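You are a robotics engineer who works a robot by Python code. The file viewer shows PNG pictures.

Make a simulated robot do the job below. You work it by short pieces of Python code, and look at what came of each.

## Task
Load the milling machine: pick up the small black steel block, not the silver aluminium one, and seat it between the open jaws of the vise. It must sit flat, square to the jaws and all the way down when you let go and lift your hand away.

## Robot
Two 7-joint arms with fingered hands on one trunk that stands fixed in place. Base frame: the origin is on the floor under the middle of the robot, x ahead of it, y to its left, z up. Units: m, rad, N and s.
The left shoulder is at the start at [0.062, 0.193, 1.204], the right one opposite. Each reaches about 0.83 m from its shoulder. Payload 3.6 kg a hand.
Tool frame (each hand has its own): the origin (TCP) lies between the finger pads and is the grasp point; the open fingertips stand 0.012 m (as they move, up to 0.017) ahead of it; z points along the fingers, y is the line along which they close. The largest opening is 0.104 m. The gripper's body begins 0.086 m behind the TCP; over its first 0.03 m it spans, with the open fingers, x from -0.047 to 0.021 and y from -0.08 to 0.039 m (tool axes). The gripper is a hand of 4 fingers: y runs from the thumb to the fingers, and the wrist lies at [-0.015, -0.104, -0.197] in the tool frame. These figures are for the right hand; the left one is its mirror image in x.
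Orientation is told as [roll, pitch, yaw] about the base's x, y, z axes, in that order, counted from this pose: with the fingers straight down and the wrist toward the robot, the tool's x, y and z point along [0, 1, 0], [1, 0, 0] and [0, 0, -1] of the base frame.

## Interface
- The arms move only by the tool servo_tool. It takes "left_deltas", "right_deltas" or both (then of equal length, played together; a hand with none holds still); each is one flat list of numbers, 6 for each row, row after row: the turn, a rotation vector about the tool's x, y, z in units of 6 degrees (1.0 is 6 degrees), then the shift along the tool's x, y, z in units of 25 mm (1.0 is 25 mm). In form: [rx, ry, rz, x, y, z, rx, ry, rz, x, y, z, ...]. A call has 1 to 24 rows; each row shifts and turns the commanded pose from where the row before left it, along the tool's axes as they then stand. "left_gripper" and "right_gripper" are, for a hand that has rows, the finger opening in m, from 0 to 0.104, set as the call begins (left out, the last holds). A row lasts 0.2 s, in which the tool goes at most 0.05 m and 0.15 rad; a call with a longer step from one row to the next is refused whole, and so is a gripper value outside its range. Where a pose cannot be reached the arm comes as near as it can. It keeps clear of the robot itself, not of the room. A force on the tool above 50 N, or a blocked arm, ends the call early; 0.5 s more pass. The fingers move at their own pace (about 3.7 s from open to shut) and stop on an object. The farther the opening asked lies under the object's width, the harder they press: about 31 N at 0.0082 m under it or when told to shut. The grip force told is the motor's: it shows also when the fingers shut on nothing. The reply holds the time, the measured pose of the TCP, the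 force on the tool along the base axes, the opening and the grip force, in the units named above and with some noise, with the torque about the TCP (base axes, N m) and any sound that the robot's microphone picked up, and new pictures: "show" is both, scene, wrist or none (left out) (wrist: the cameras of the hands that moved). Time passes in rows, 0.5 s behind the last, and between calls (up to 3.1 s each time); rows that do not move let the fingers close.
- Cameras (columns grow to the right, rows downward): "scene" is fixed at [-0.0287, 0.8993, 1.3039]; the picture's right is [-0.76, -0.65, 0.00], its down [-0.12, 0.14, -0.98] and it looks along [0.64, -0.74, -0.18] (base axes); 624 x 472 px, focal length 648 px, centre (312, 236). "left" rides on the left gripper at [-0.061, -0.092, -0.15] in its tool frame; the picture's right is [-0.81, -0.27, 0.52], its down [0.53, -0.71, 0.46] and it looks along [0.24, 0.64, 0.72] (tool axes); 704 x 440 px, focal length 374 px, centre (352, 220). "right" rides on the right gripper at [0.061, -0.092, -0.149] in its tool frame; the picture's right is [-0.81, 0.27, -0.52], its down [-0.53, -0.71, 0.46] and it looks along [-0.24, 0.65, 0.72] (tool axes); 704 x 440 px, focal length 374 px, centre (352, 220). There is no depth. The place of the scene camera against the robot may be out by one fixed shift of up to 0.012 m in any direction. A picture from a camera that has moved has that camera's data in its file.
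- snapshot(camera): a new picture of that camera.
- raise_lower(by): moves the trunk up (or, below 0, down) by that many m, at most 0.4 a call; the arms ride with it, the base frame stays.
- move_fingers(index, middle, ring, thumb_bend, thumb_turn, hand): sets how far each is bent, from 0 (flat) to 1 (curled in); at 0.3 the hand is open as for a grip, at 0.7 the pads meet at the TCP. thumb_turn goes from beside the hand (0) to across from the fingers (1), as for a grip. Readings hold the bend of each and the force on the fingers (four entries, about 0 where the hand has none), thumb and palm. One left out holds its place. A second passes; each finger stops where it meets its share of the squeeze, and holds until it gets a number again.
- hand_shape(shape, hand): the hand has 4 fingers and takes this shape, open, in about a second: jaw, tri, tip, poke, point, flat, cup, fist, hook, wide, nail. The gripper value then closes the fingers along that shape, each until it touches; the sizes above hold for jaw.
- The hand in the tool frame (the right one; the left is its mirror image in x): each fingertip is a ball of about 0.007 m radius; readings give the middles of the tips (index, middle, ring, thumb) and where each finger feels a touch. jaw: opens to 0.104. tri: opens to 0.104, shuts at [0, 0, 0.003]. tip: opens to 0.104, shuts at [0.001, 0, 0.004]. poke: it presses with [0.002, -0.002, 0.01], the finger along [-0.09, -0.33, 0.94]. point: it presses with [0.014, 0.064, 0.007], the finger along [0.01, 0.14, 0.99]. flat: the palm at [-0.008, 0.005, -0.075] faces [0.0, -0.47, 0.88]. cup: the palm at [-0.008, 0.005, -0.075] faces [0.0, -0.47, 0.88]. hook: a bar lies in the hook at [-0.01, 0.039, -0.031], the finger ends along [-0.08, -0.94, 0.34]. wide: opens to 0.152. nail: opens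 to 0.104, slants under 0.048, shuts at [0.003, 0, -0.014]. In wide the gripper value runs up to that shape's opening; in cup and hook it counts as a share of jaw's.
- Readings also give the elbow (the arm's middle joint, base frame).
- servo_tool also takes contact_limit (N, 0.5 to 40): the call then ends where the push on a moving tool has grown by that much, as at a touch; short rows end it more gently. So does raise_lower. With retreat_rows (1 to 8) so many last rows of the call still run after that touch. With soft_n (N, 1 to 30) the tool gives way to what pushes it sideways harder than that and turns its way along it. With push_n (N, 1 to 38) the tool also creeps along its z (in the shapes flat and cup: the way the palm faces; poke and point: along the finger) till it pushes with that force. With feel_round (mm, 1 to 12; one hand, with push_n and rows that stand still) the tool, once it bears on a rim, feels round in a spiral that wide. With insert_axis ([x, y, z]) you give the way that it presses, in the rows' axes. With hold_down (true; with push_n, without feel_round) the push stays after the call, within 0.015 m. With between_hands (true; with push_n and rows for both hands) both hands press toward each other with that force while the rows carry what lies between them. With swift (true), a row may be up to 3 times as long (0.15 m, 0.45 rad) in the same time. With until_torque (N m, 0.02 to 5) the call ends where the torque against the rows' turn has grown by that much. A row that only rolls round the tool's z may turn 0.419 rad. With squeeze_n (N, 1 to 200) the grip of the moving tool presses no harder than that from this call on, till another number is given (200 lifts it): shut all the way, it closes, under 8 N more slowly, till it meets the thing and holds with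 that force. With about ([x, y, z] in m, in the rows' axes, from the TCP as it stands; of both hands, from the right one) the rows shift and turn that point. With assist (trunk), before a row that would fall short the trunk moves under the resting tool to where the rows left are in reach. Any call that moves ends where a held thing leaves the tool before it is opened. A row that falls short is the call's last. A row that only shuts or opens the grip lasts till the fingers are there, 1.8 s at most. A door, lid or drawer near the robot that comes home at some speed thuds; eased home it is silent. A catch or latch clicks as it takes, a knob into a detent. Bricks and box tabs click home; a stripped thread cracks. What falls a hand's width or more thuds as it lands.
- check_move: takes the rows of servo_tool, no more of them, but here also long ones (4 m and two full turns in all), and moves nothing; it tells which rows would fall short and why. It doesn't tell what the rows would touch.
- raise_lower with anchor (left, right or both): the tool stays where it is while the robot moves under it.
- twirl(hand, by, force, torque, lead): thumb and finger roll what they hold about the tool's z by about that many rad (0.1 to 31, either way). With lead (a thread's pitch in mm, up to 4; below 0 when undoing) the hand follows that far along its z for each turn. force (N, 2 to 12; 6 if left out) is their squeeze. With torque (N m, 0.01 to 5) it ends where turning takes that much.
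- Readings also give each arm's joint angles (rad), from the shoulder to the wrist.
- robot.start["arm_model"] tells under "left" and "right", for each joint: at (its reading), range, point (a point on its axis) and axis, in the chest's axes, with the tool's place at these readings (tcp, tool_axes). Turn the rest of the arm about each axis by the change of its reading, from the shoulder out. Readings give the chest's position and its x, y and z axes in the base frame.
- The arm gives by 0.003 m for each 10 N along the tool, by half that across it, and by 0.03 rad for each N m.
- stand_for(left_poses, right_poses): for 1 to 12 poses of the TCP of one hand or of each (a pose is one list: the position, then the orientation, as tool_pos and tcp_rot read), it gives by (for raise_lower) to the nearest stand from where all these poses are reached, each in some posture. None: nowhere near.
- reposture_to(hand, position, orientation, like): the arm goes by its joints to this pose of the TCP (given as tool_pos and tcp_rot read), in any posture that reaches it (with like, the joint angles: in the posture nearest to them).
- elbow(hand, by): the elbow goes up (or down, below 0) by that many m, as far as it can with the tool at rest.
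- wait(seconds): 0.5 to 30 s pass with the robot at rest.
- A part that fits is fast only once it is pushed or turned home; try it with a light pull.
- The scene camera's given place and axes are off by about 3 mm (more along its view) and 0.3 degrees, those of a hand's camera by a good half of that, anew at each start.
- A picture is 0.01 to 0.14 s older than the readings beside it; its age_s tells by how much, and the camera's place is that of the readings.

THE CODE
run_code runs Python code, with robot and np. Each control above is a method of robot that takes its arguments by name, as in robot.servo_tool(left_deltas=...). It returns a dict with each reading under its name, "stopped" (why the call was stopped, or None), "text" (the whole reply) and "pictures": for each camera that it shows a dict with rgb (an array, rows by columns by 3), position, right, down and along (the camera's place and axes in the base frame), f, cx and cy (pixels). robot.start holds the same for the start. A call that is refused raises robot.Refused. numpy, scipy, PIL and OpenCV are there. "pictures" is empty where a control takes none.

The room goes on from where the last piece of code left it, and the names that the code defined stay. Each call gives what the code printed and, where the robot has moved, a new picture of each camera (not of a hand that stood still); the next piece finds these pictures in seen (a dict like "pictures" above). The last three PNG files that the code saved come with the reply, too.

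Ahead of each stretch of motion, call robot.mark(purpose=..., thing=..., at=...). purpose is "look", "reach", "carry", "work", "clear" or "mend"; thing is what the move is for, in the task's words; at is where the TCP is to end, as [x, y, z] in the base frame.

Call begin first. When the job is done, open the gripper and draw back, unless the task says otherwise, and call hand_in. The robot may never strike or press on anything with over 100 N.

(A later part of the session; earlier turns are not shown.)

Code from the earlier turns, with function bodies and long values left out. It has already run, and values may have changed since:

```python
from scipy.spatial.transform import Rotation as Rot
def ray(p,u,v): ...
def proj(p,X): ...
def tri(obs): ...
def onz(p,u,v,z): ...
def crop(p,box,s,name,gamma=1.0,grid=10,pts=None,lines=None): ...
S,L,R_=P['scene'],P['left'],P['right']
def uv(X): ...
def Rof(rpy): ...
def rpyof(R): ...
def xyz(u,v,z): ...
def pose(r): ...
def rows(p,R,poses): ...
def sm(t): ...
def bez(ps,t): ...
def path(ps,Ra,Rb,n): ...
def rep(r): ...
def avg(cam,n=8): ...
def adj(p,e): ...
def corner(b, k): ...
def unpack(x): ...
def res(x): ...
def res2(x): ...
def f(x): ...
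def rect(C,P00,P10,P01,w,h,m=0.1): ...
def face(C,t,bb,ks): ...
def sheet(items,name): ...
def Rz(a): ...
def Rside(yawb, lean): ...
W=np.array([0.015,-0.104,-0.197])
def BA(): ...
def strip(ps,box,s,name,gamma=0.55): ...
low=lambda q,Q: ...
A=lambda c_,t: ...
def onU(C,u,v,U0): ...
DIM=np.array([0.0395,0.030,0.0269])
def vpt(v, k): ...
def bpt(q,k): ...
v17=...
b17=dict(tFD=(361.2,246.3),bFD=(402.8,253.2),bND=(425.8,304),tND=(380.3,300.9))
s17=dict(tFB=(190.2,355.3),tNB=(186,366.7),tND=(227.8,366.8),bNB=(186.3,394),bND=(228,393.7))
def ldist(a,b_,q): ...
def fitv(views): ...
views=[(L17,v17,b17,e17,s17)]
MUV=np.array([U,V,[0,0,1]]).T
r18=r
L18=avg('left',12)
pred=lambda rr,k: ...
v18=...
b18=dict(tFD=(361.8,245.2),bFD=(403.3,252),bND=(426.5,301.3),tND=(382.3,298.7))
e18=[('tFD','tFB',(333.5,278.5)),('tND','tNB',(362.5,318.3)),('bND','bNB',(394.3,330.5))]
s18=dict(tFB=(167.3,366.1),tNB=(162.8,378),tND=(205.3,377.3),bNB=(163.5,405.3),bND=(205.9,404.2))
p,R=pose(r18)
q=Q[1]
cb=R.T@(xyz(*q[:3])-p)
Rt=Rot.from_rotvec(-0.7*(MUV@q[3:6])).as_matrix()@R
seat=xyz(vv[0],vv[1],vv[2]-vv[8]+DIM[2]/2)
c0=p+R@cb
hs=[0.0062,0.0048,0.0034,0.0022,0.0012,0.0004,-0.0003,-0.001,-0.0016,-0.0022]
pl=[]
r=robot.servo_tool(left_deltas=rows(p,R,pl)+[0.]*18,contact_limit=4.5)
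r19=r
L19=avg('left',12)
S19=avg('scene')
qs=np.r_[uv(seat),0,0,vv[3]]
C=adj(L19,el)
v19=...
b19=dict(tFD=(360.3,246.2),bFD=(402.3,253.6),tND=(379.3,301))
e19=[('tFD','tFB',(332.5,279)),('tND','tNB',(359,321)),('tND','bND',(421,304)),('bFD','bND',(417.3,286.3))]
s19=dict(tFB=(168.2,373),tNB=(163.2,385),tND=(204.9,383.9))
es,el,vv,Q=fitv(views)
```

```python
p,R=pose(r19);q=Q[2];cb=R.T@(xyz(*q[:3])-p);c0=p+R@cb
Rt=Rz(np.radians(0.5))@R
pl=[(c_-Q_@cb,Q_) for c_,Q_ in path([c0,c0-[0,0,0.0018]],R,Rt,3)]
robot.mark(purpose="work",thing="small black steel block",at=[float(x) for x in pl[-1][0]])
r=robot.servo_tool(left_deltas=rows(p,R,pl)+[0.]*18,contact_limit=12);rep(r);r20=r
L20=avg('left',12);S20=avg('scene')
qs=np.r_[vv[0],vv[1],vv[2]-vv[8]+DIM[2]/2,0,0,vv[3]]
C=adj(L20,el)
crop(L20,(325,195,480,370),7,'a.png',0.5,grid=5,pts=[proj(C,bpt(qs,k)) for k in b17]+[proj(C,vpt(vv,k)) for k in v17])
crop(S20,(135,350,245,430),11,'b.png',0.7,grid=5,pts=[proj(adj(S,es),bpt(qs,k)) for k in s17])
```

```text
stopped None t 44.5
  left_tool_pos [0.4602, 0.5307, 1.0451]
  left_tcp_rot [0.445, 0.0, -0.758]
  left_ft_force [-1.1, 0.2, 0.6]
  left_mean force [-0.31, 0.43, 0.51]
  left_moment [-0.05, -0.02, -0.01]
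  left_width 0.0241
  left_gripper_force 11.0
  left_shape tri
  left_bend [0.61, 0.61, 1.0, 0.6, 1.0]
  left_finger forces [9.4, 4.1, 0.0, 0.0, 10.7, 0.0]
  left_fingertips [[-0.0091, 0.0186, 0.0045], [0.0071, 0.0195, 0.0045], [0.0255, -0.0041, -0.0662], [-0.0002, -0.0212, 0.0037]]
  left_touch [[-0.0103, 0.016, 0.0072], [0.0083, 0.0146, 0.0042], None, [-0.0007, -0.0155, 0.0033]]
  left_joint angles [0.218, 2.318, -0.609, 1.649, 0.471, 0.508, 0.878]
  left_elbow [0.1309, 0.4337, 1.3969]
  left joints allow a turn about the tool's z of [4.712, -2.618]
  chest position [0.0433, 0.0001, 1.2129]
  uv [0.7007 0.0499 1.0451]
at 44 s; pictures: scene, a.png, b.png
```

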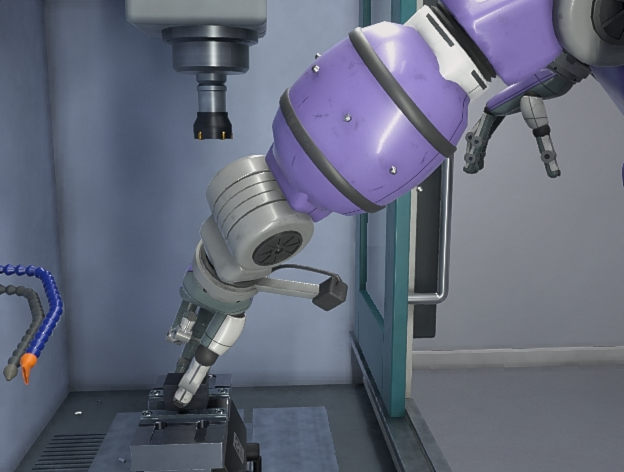

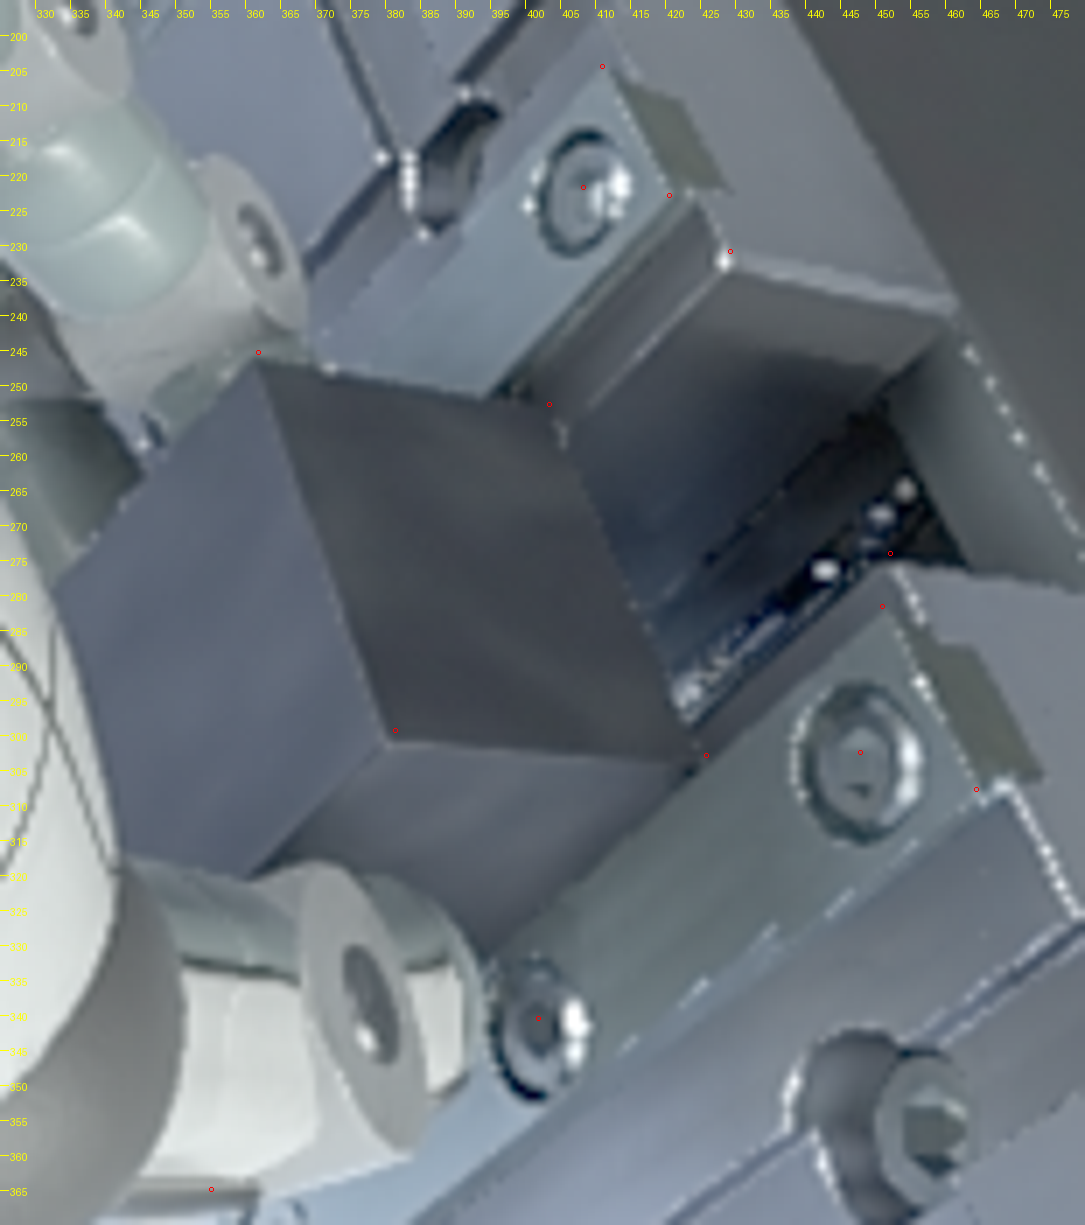

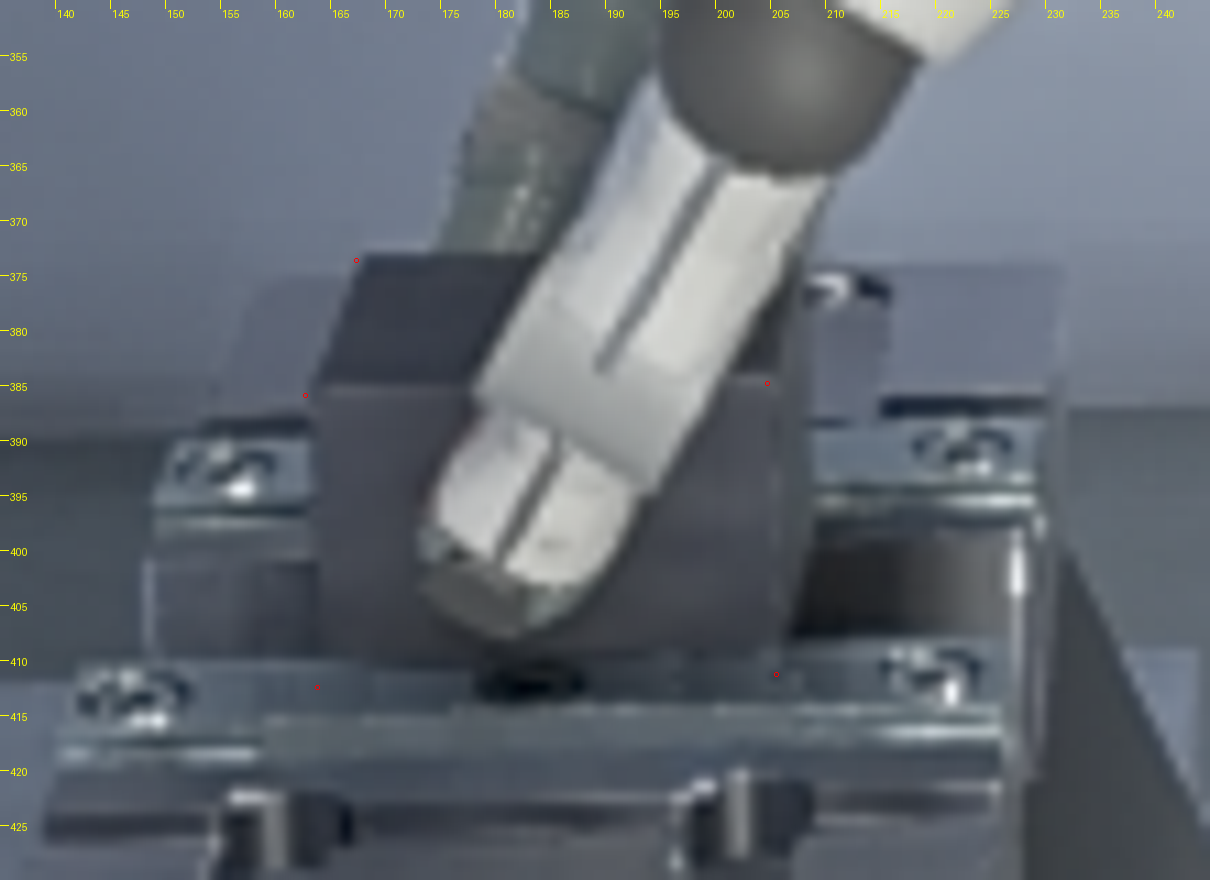

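```python
p,R=pose(r20)
robot.mark(purpose="clear",thing="small black steel block",at=[float(x) for x in xyz(0.55,0.02,1.15)])
r=robot.servo_tool(left_deltas=rows(p,R,[(p+[0,0,h],R) for h in (0.0003,0.0008,0.0014,0.002,0.0025)]),left_gripper=0.046);rep(r);r21=r;print([l for l in r['text'].split('\n') if 'heard' in l])
L21=avg('left',12);S21=avg('scene')
C=adj(L21,el)
crop(L21,(325,195,480,370),7,'a.png',0.5,grid=5,pts=[proj(C,bpt(qs,k)) for k in b17]+[proj(C,vpt(vv,k)) for k in v17])
crop(S21,(135,350,245,430),11,'b.png',0.7,grid=5,pts=[proj(adj(S,es),bpt(qs,k)) for k in s17])
```

```text
stopped None t 46.9
  left_tool_pos [0.4603, 0.5311, 1.0463]
  left_tcp_rot [0.447, 0.002, -0.758]
  left_ft_force [0.2, 0.5, 0.0]
  left_moment [0.0, 0.02, 0.01]
  left_width 0.0471
  left_gripper_force 0.1
  left_shape tri
  left_bend [0.52, 0.53, 0.95, 0.51, 1.0]
  left_finger forces [0.0, 0.0, 0.0, 0.0, 0.1, 0.0]
  left_fingertips [[-0.0096, 0.03, 0.0046], [0.0079, 0.0298, 0.0042], [0.0249, -0.0066, -0.055], [-0.0003, -0.0325, 0.0028]]
  left_joint angles [0.215, 2.323, -0.607, 1.642, 0.471, 0.515, 0.885]
  left_elbow [0.1284, 0.4352, 1.3938]
  left joints allow a turn about the tool's z of [4.712, -2.618]
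  chest position [0.0433, -0.0, 1.2129]
  uv [0.701  0.0501 1.0463]
[]
at 47 s; pictures: scene, left, a.png, b.png
```

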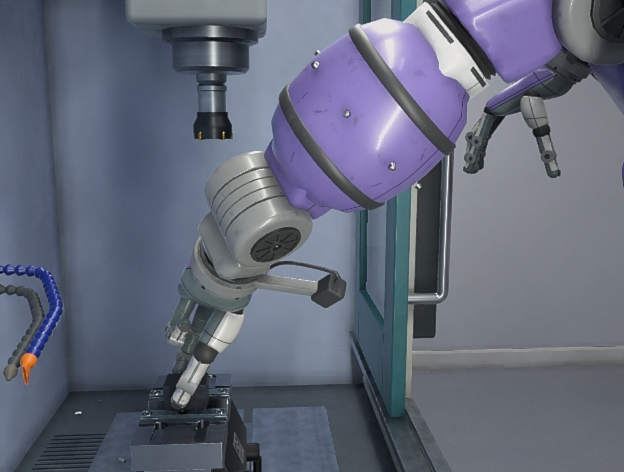

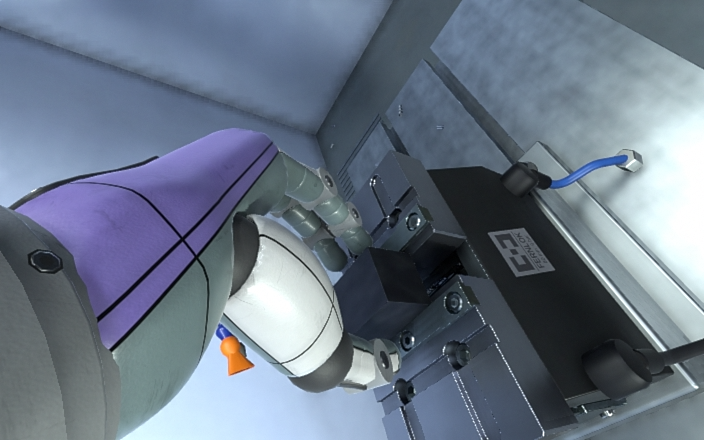

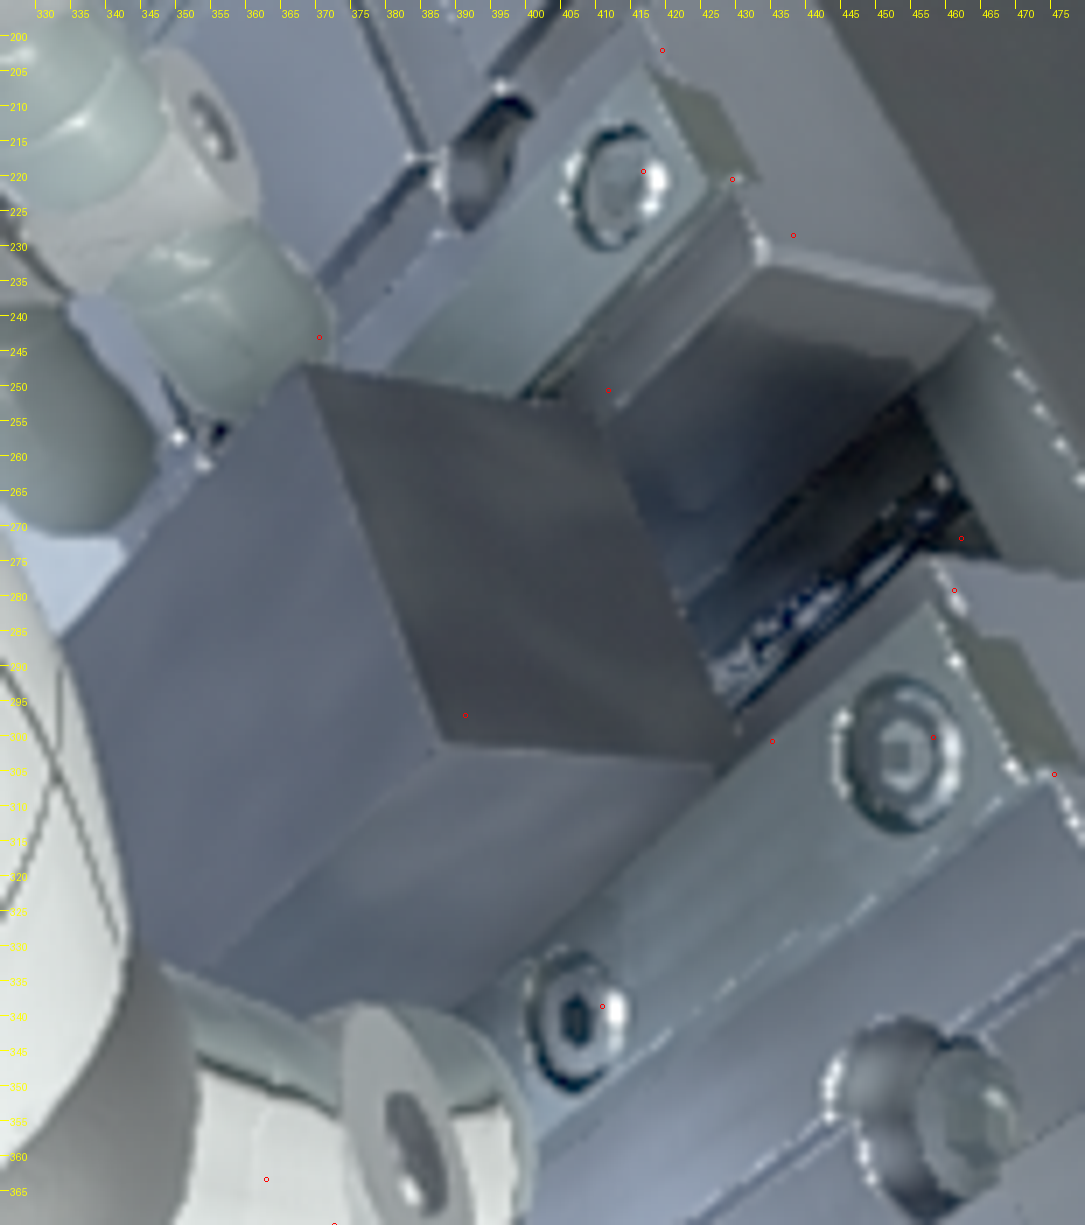

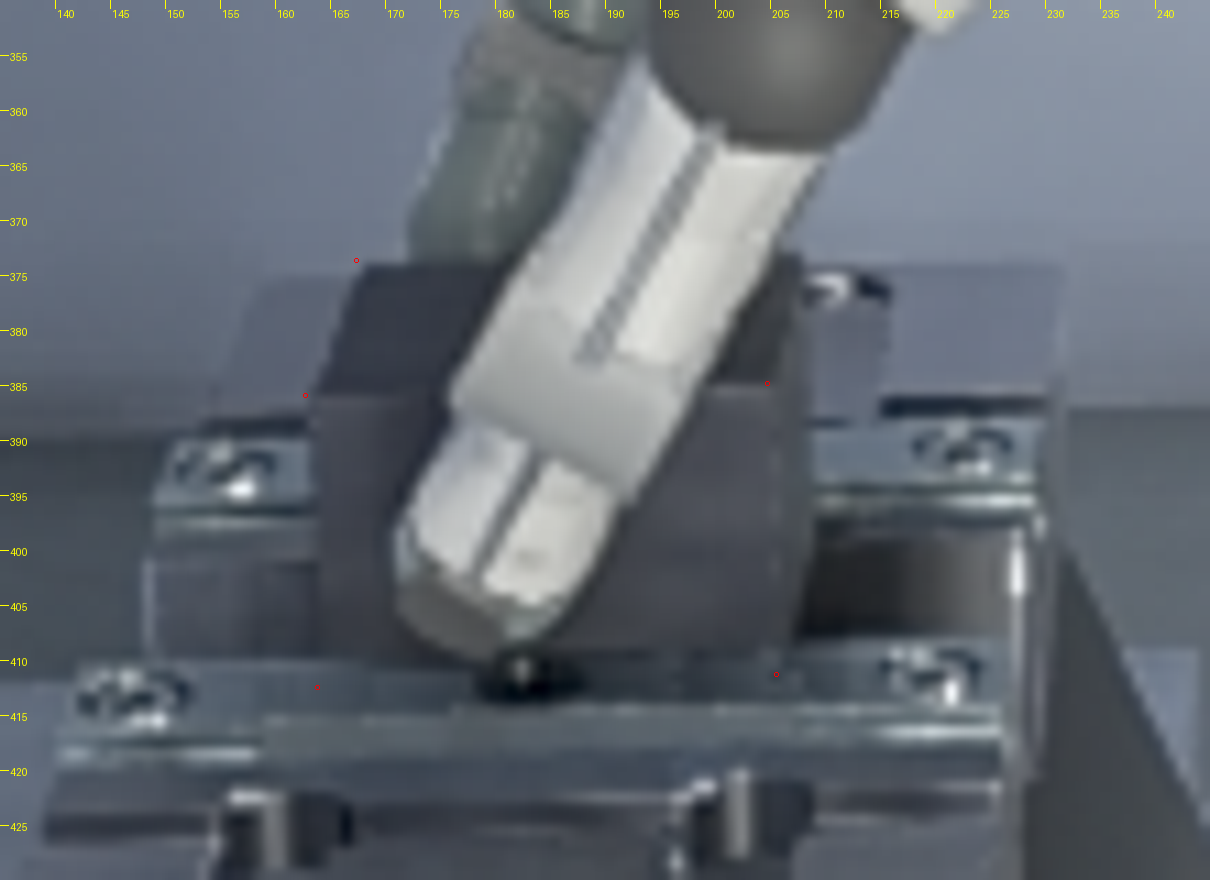

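```python
v21=dict(s1=(412.8,221.6),n1=(453.3,302.5),n2=(407.1,340.8),niD=(457,281),flD=(433.7,231),nlD=(457.7,274),fiD=(425.5,222.3),foD=(415.7,204))
b21=dict(tFD=(368,246.7),bFD=(409,253.3),tND=(388.2,301.1))
e21=[('tFD','tFB',(333.8,286.5)),('tND','tNB',(354,333.2)),('tND','bND',(426.5,304.1)),('bFD','bND',(422,282.3))]
s21=dict(tFB=(168.2,374),tNB=(163.2,386),tND=(204.9,384.9),tFD=(207.8,373))
views.append((L21,v21,b21,e21,s21))
es,el,vv,Q=fitv(views)
p,R=pose(r21)
end=xyz(0.575,-0.03,1.14)
pl=path([p,p+xyz(-0.04,0,0.03),p+xyz(-0.085,0,0.07),end],R,R,12)
for q_,Q_ in pl: print(uv(q_),uv(q_+Q_@W))
d=rows(p,R,pl);print(robot.check_move(left_deltas=d)['text'])
```

```text
cost 44.313152038298966 232 max 2.1116297856093524
vise [0.7005 0.05   1.0285 0.0007 0.0173 0.0129 0.04   0.0337 0.0036 0.0044]
block [0.6781 0.0496 1.0563] deg [-0.0599 -0.8519 -1.4762] sd [0.2943 0.3236 0.347 ] rel mm [-22.3611  -0.4595  17.8877] sdV 0.24808916689065033 relyaw -1.5167410134303676
block [0.7004 0.0492 1.0457] deg [-0.5011 -0.6779  0.282 ] sd [0.2958 0.3227 0.3388] rel mm [-0.08   -0.847   7.3176] sdV 0.2460635283905455 relyaw 0.24142703859574674
block [0.6998 0.0504 1.0394] deg [ 0.239   0.3741 -0.7508] sd [0.3163 0.3625 0.3895] rel mm [-0.6494  0.3705  0.9832] sdV 0.30924166476418335 relyaw -0.791289346609901
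block [0.6999 0.0511 1.0386] deg [ 0.0182  0.1411 -0.3338] sd [0.3224 0.3451 0.3527] rel mm [-0.5395  1.0754  0.1792] sdV 0.2812829325472157 relyaw -0.3743380035681472
[0.6987 0.0501 1.0481] [0.6242 0.1517 1.2324]
[0.6921 0.05   1.0531] [0.6176 0.1517 1.2375]
[0.6819 0.0498 1.061 ] [0.6075 0.1514 1.2453]
[0.6691 0.0487 1.0712] [0.5946 0.1503 1.2555]
[0.6542 0.0458 1.083 ] [0.5798 0.1474 1.2673]
[0.6384 0.0401 1.0955] [0.564  0.1417 1.2798]
[0.6225 0.0306 1.1077] [0.5481 0.1323 1.2921]
[0.6076 0.0175 1.1187] [0.5331 0.1192 1.3031]
[0.5945 0.002  1.1278] [0.52   0.1036 1.3121]
[ 0.5842 -0.0135  1.1345] [0.5097 0.0881 1.3188]
[ 0.5774 -0.0254  1.1386] [0.503  0.0763 1.3229]
[ 0.575 -0.03   1.14 ] [0.5006 0.0716 1.3243]
every row is in reach
left fingertips at the last pose, as now bent (base frame): [[0.445, 0.36, 1.131], [0.456, 0.371, 1.139], [0.422, 0.389, 1.199], [0.406, 0.407, 1.136]]
at 47 s; pictures: scene
```

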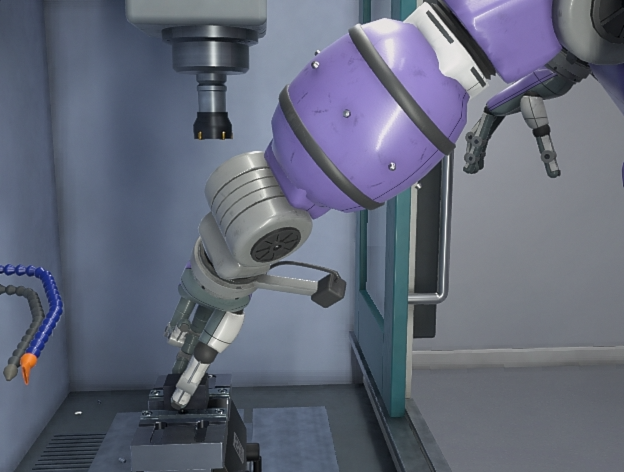

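```python
end=xyz(0.565,-0.02,1.11)
pl=path([p,p+xyz(-0.045,0,0.022),p+xyz(-0.095,0,0.05),end],R,R,11)
d=rows(p,R,pl);t=robot.check_move(left_deltas=d)['text'];print(t)
if t.startswith('every'):
    robot.mark(purpose="clear",thing="small black steel block",at=[float(x) for x in end])
    r=robot.servo_tool(left_deltas=d,left_gripper=0.08);print(r['text']);r22=r
    L22=avg('left',12);S22=avg('scene')
    C=adj(L22,el);c_=proj(C,xyz(*Q[-1][:3])).astype(int);print(c_)
    crop(L22,(int(c_[0]-60),int(c_[1]-60),int(c_[0]+80),int(c_[1]+60)),8,'a.png',0.55)
    crop(S22,(135,350,245,430),11,'b.png',0.7,grid=5,pts=[proj(adj(S,es),bpt(Q[-1][:6],k)) for k in s21])
```

```text
every row is in reach
left fingertips at the last pose, as now bent (base frame): [[0.431, 0.36, 1.101], [0.441, 0.371, 1.109], [0.408, 0.389, 1.169], [0.392, 0.407, 1.106]]
t: 49.5
left_tool_pos: [0.4116, 0.3853, 1.1088]
left_tcp_rot: [0.447, 0.002, -0.758]
left_ft_force: [0.1, 0.5, -0.1]
left_moment: [-0.01, 0.02, -0.01]
left_width: 0.0774
left_gripper_force: 0.1
left_shape: tri
left_bend: [0.4, 0.4, 0.95, 0.41, 0.99]
left_finger forces: [0.0, 0.1, 0.0, 0.0, 0.1, 0.0]
left_fingertips: [[-0.009, 0.0469, 0.0047], [0.0088, 0.046, 0.004], [0.0249, -0.0066, -0.055], [-0.0003, -0.047, 0.0026]]
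left_joint angles: [0.579, 2.562, -0.555, 2.21, 0.152, 0.239, 1.374]
left_elbow: [0.0517, 0.3755, 1.4587]
right_tool_pos: [0.3525, 0.0519, 1.2348]
right_tcp_rot: [-0.001, 0.0, 0.001]
right_ft_force: [0.0, 0.1, 0.9]
right_moment: [0.01, -0.02, 0.0]
right_width: 0.1039
right_gripper_force: 0.0
right_shape: jaw
right_bend: [0.3, 0.3, 0.3, 0.3, 0.97]
right_finger forces: [0.0, 0.0, 0.1, 0.0, 0.0, 0.0]
right_fingertips: [[0.0061, 0.058, 0.0024], [-0.0111, 0.0591, 0.004], [-0.0278, 0.0589, -0.0004], [0.0001, -0.0593, 0.0022]]
right_joint angles: [2.658, 0.26, -1.344, 2.005, -1.468, 1.775, -1.388]
right_elbow: [0.3057, -0.2461, 1.3953]
left joints allow a turn about the tool's z of: [4.363, -0.873]
trunk travel left (down, up): [-0.435, 0.101]
chest position: [0.0435, 0.0001, 1.2125]
chest axes: [[0.9066, 0.0, -0.422], [0.0, 1.0, 0.0], [0.422, 0.0, 0.9066]]
stops so far: 1
[369 503]
at 49 s; pictures: scene, left, a.png, b.png
```

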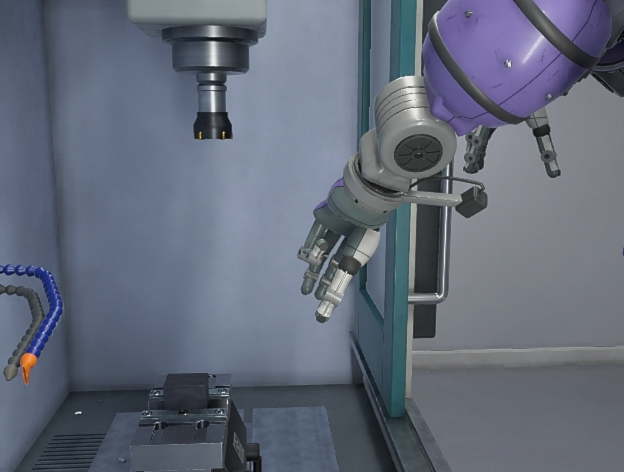

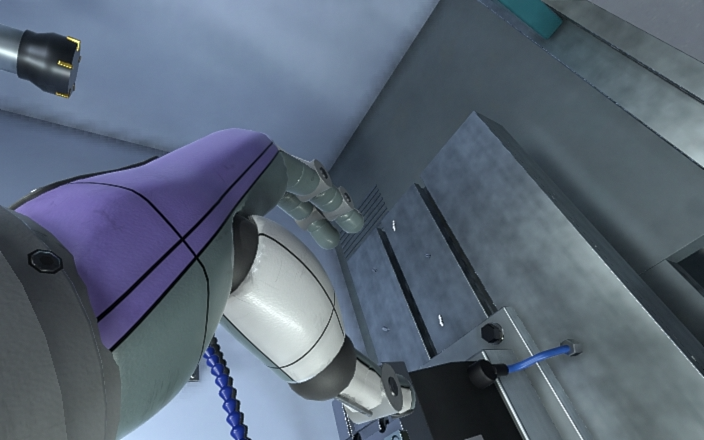

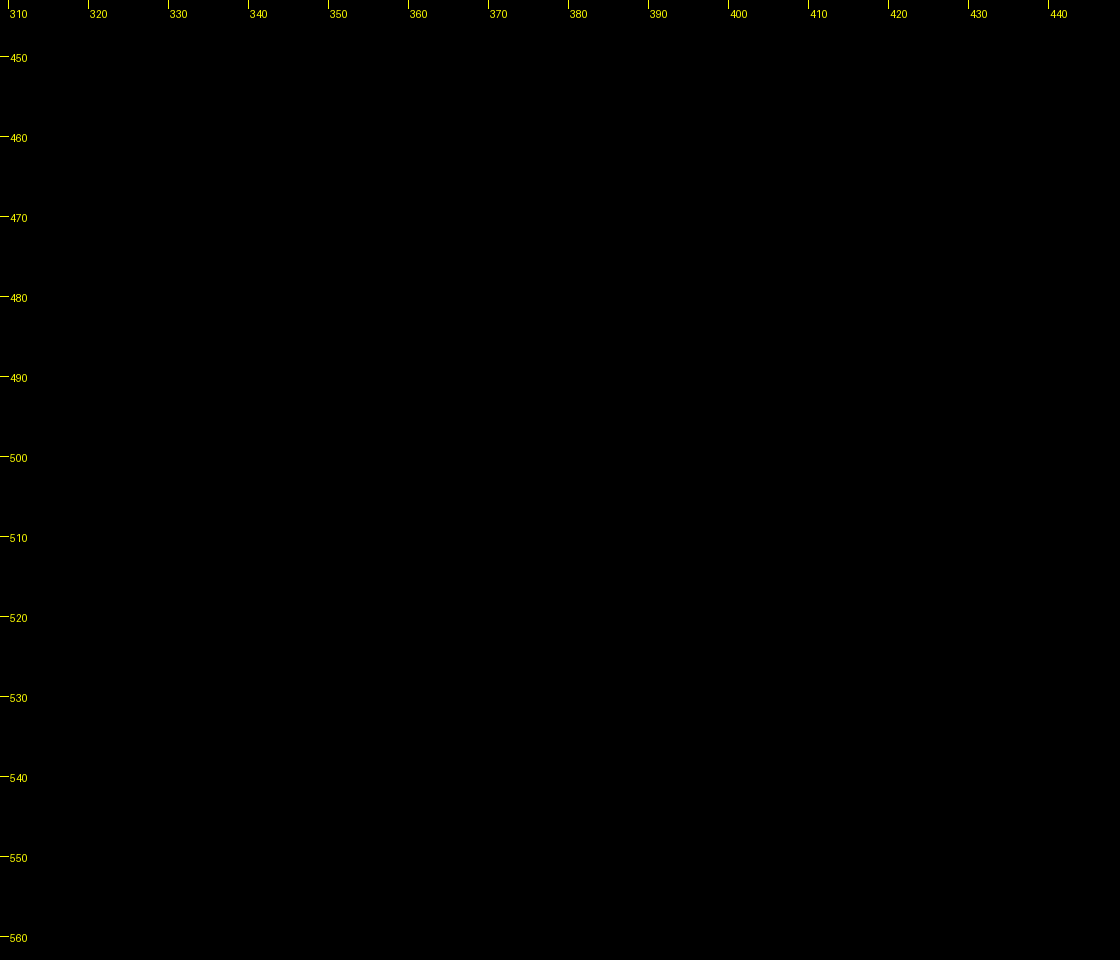

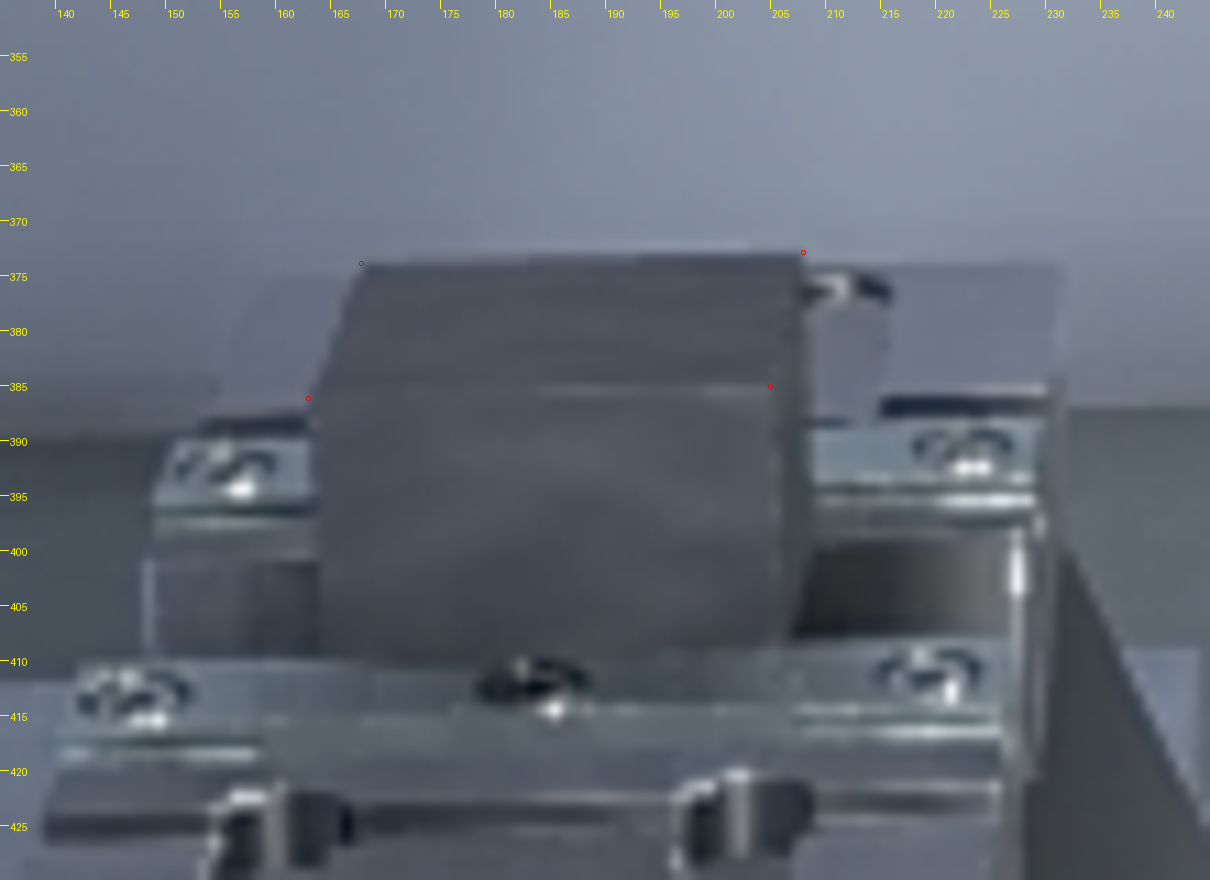

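Request:
hand_in()

```text
Handed in.
```

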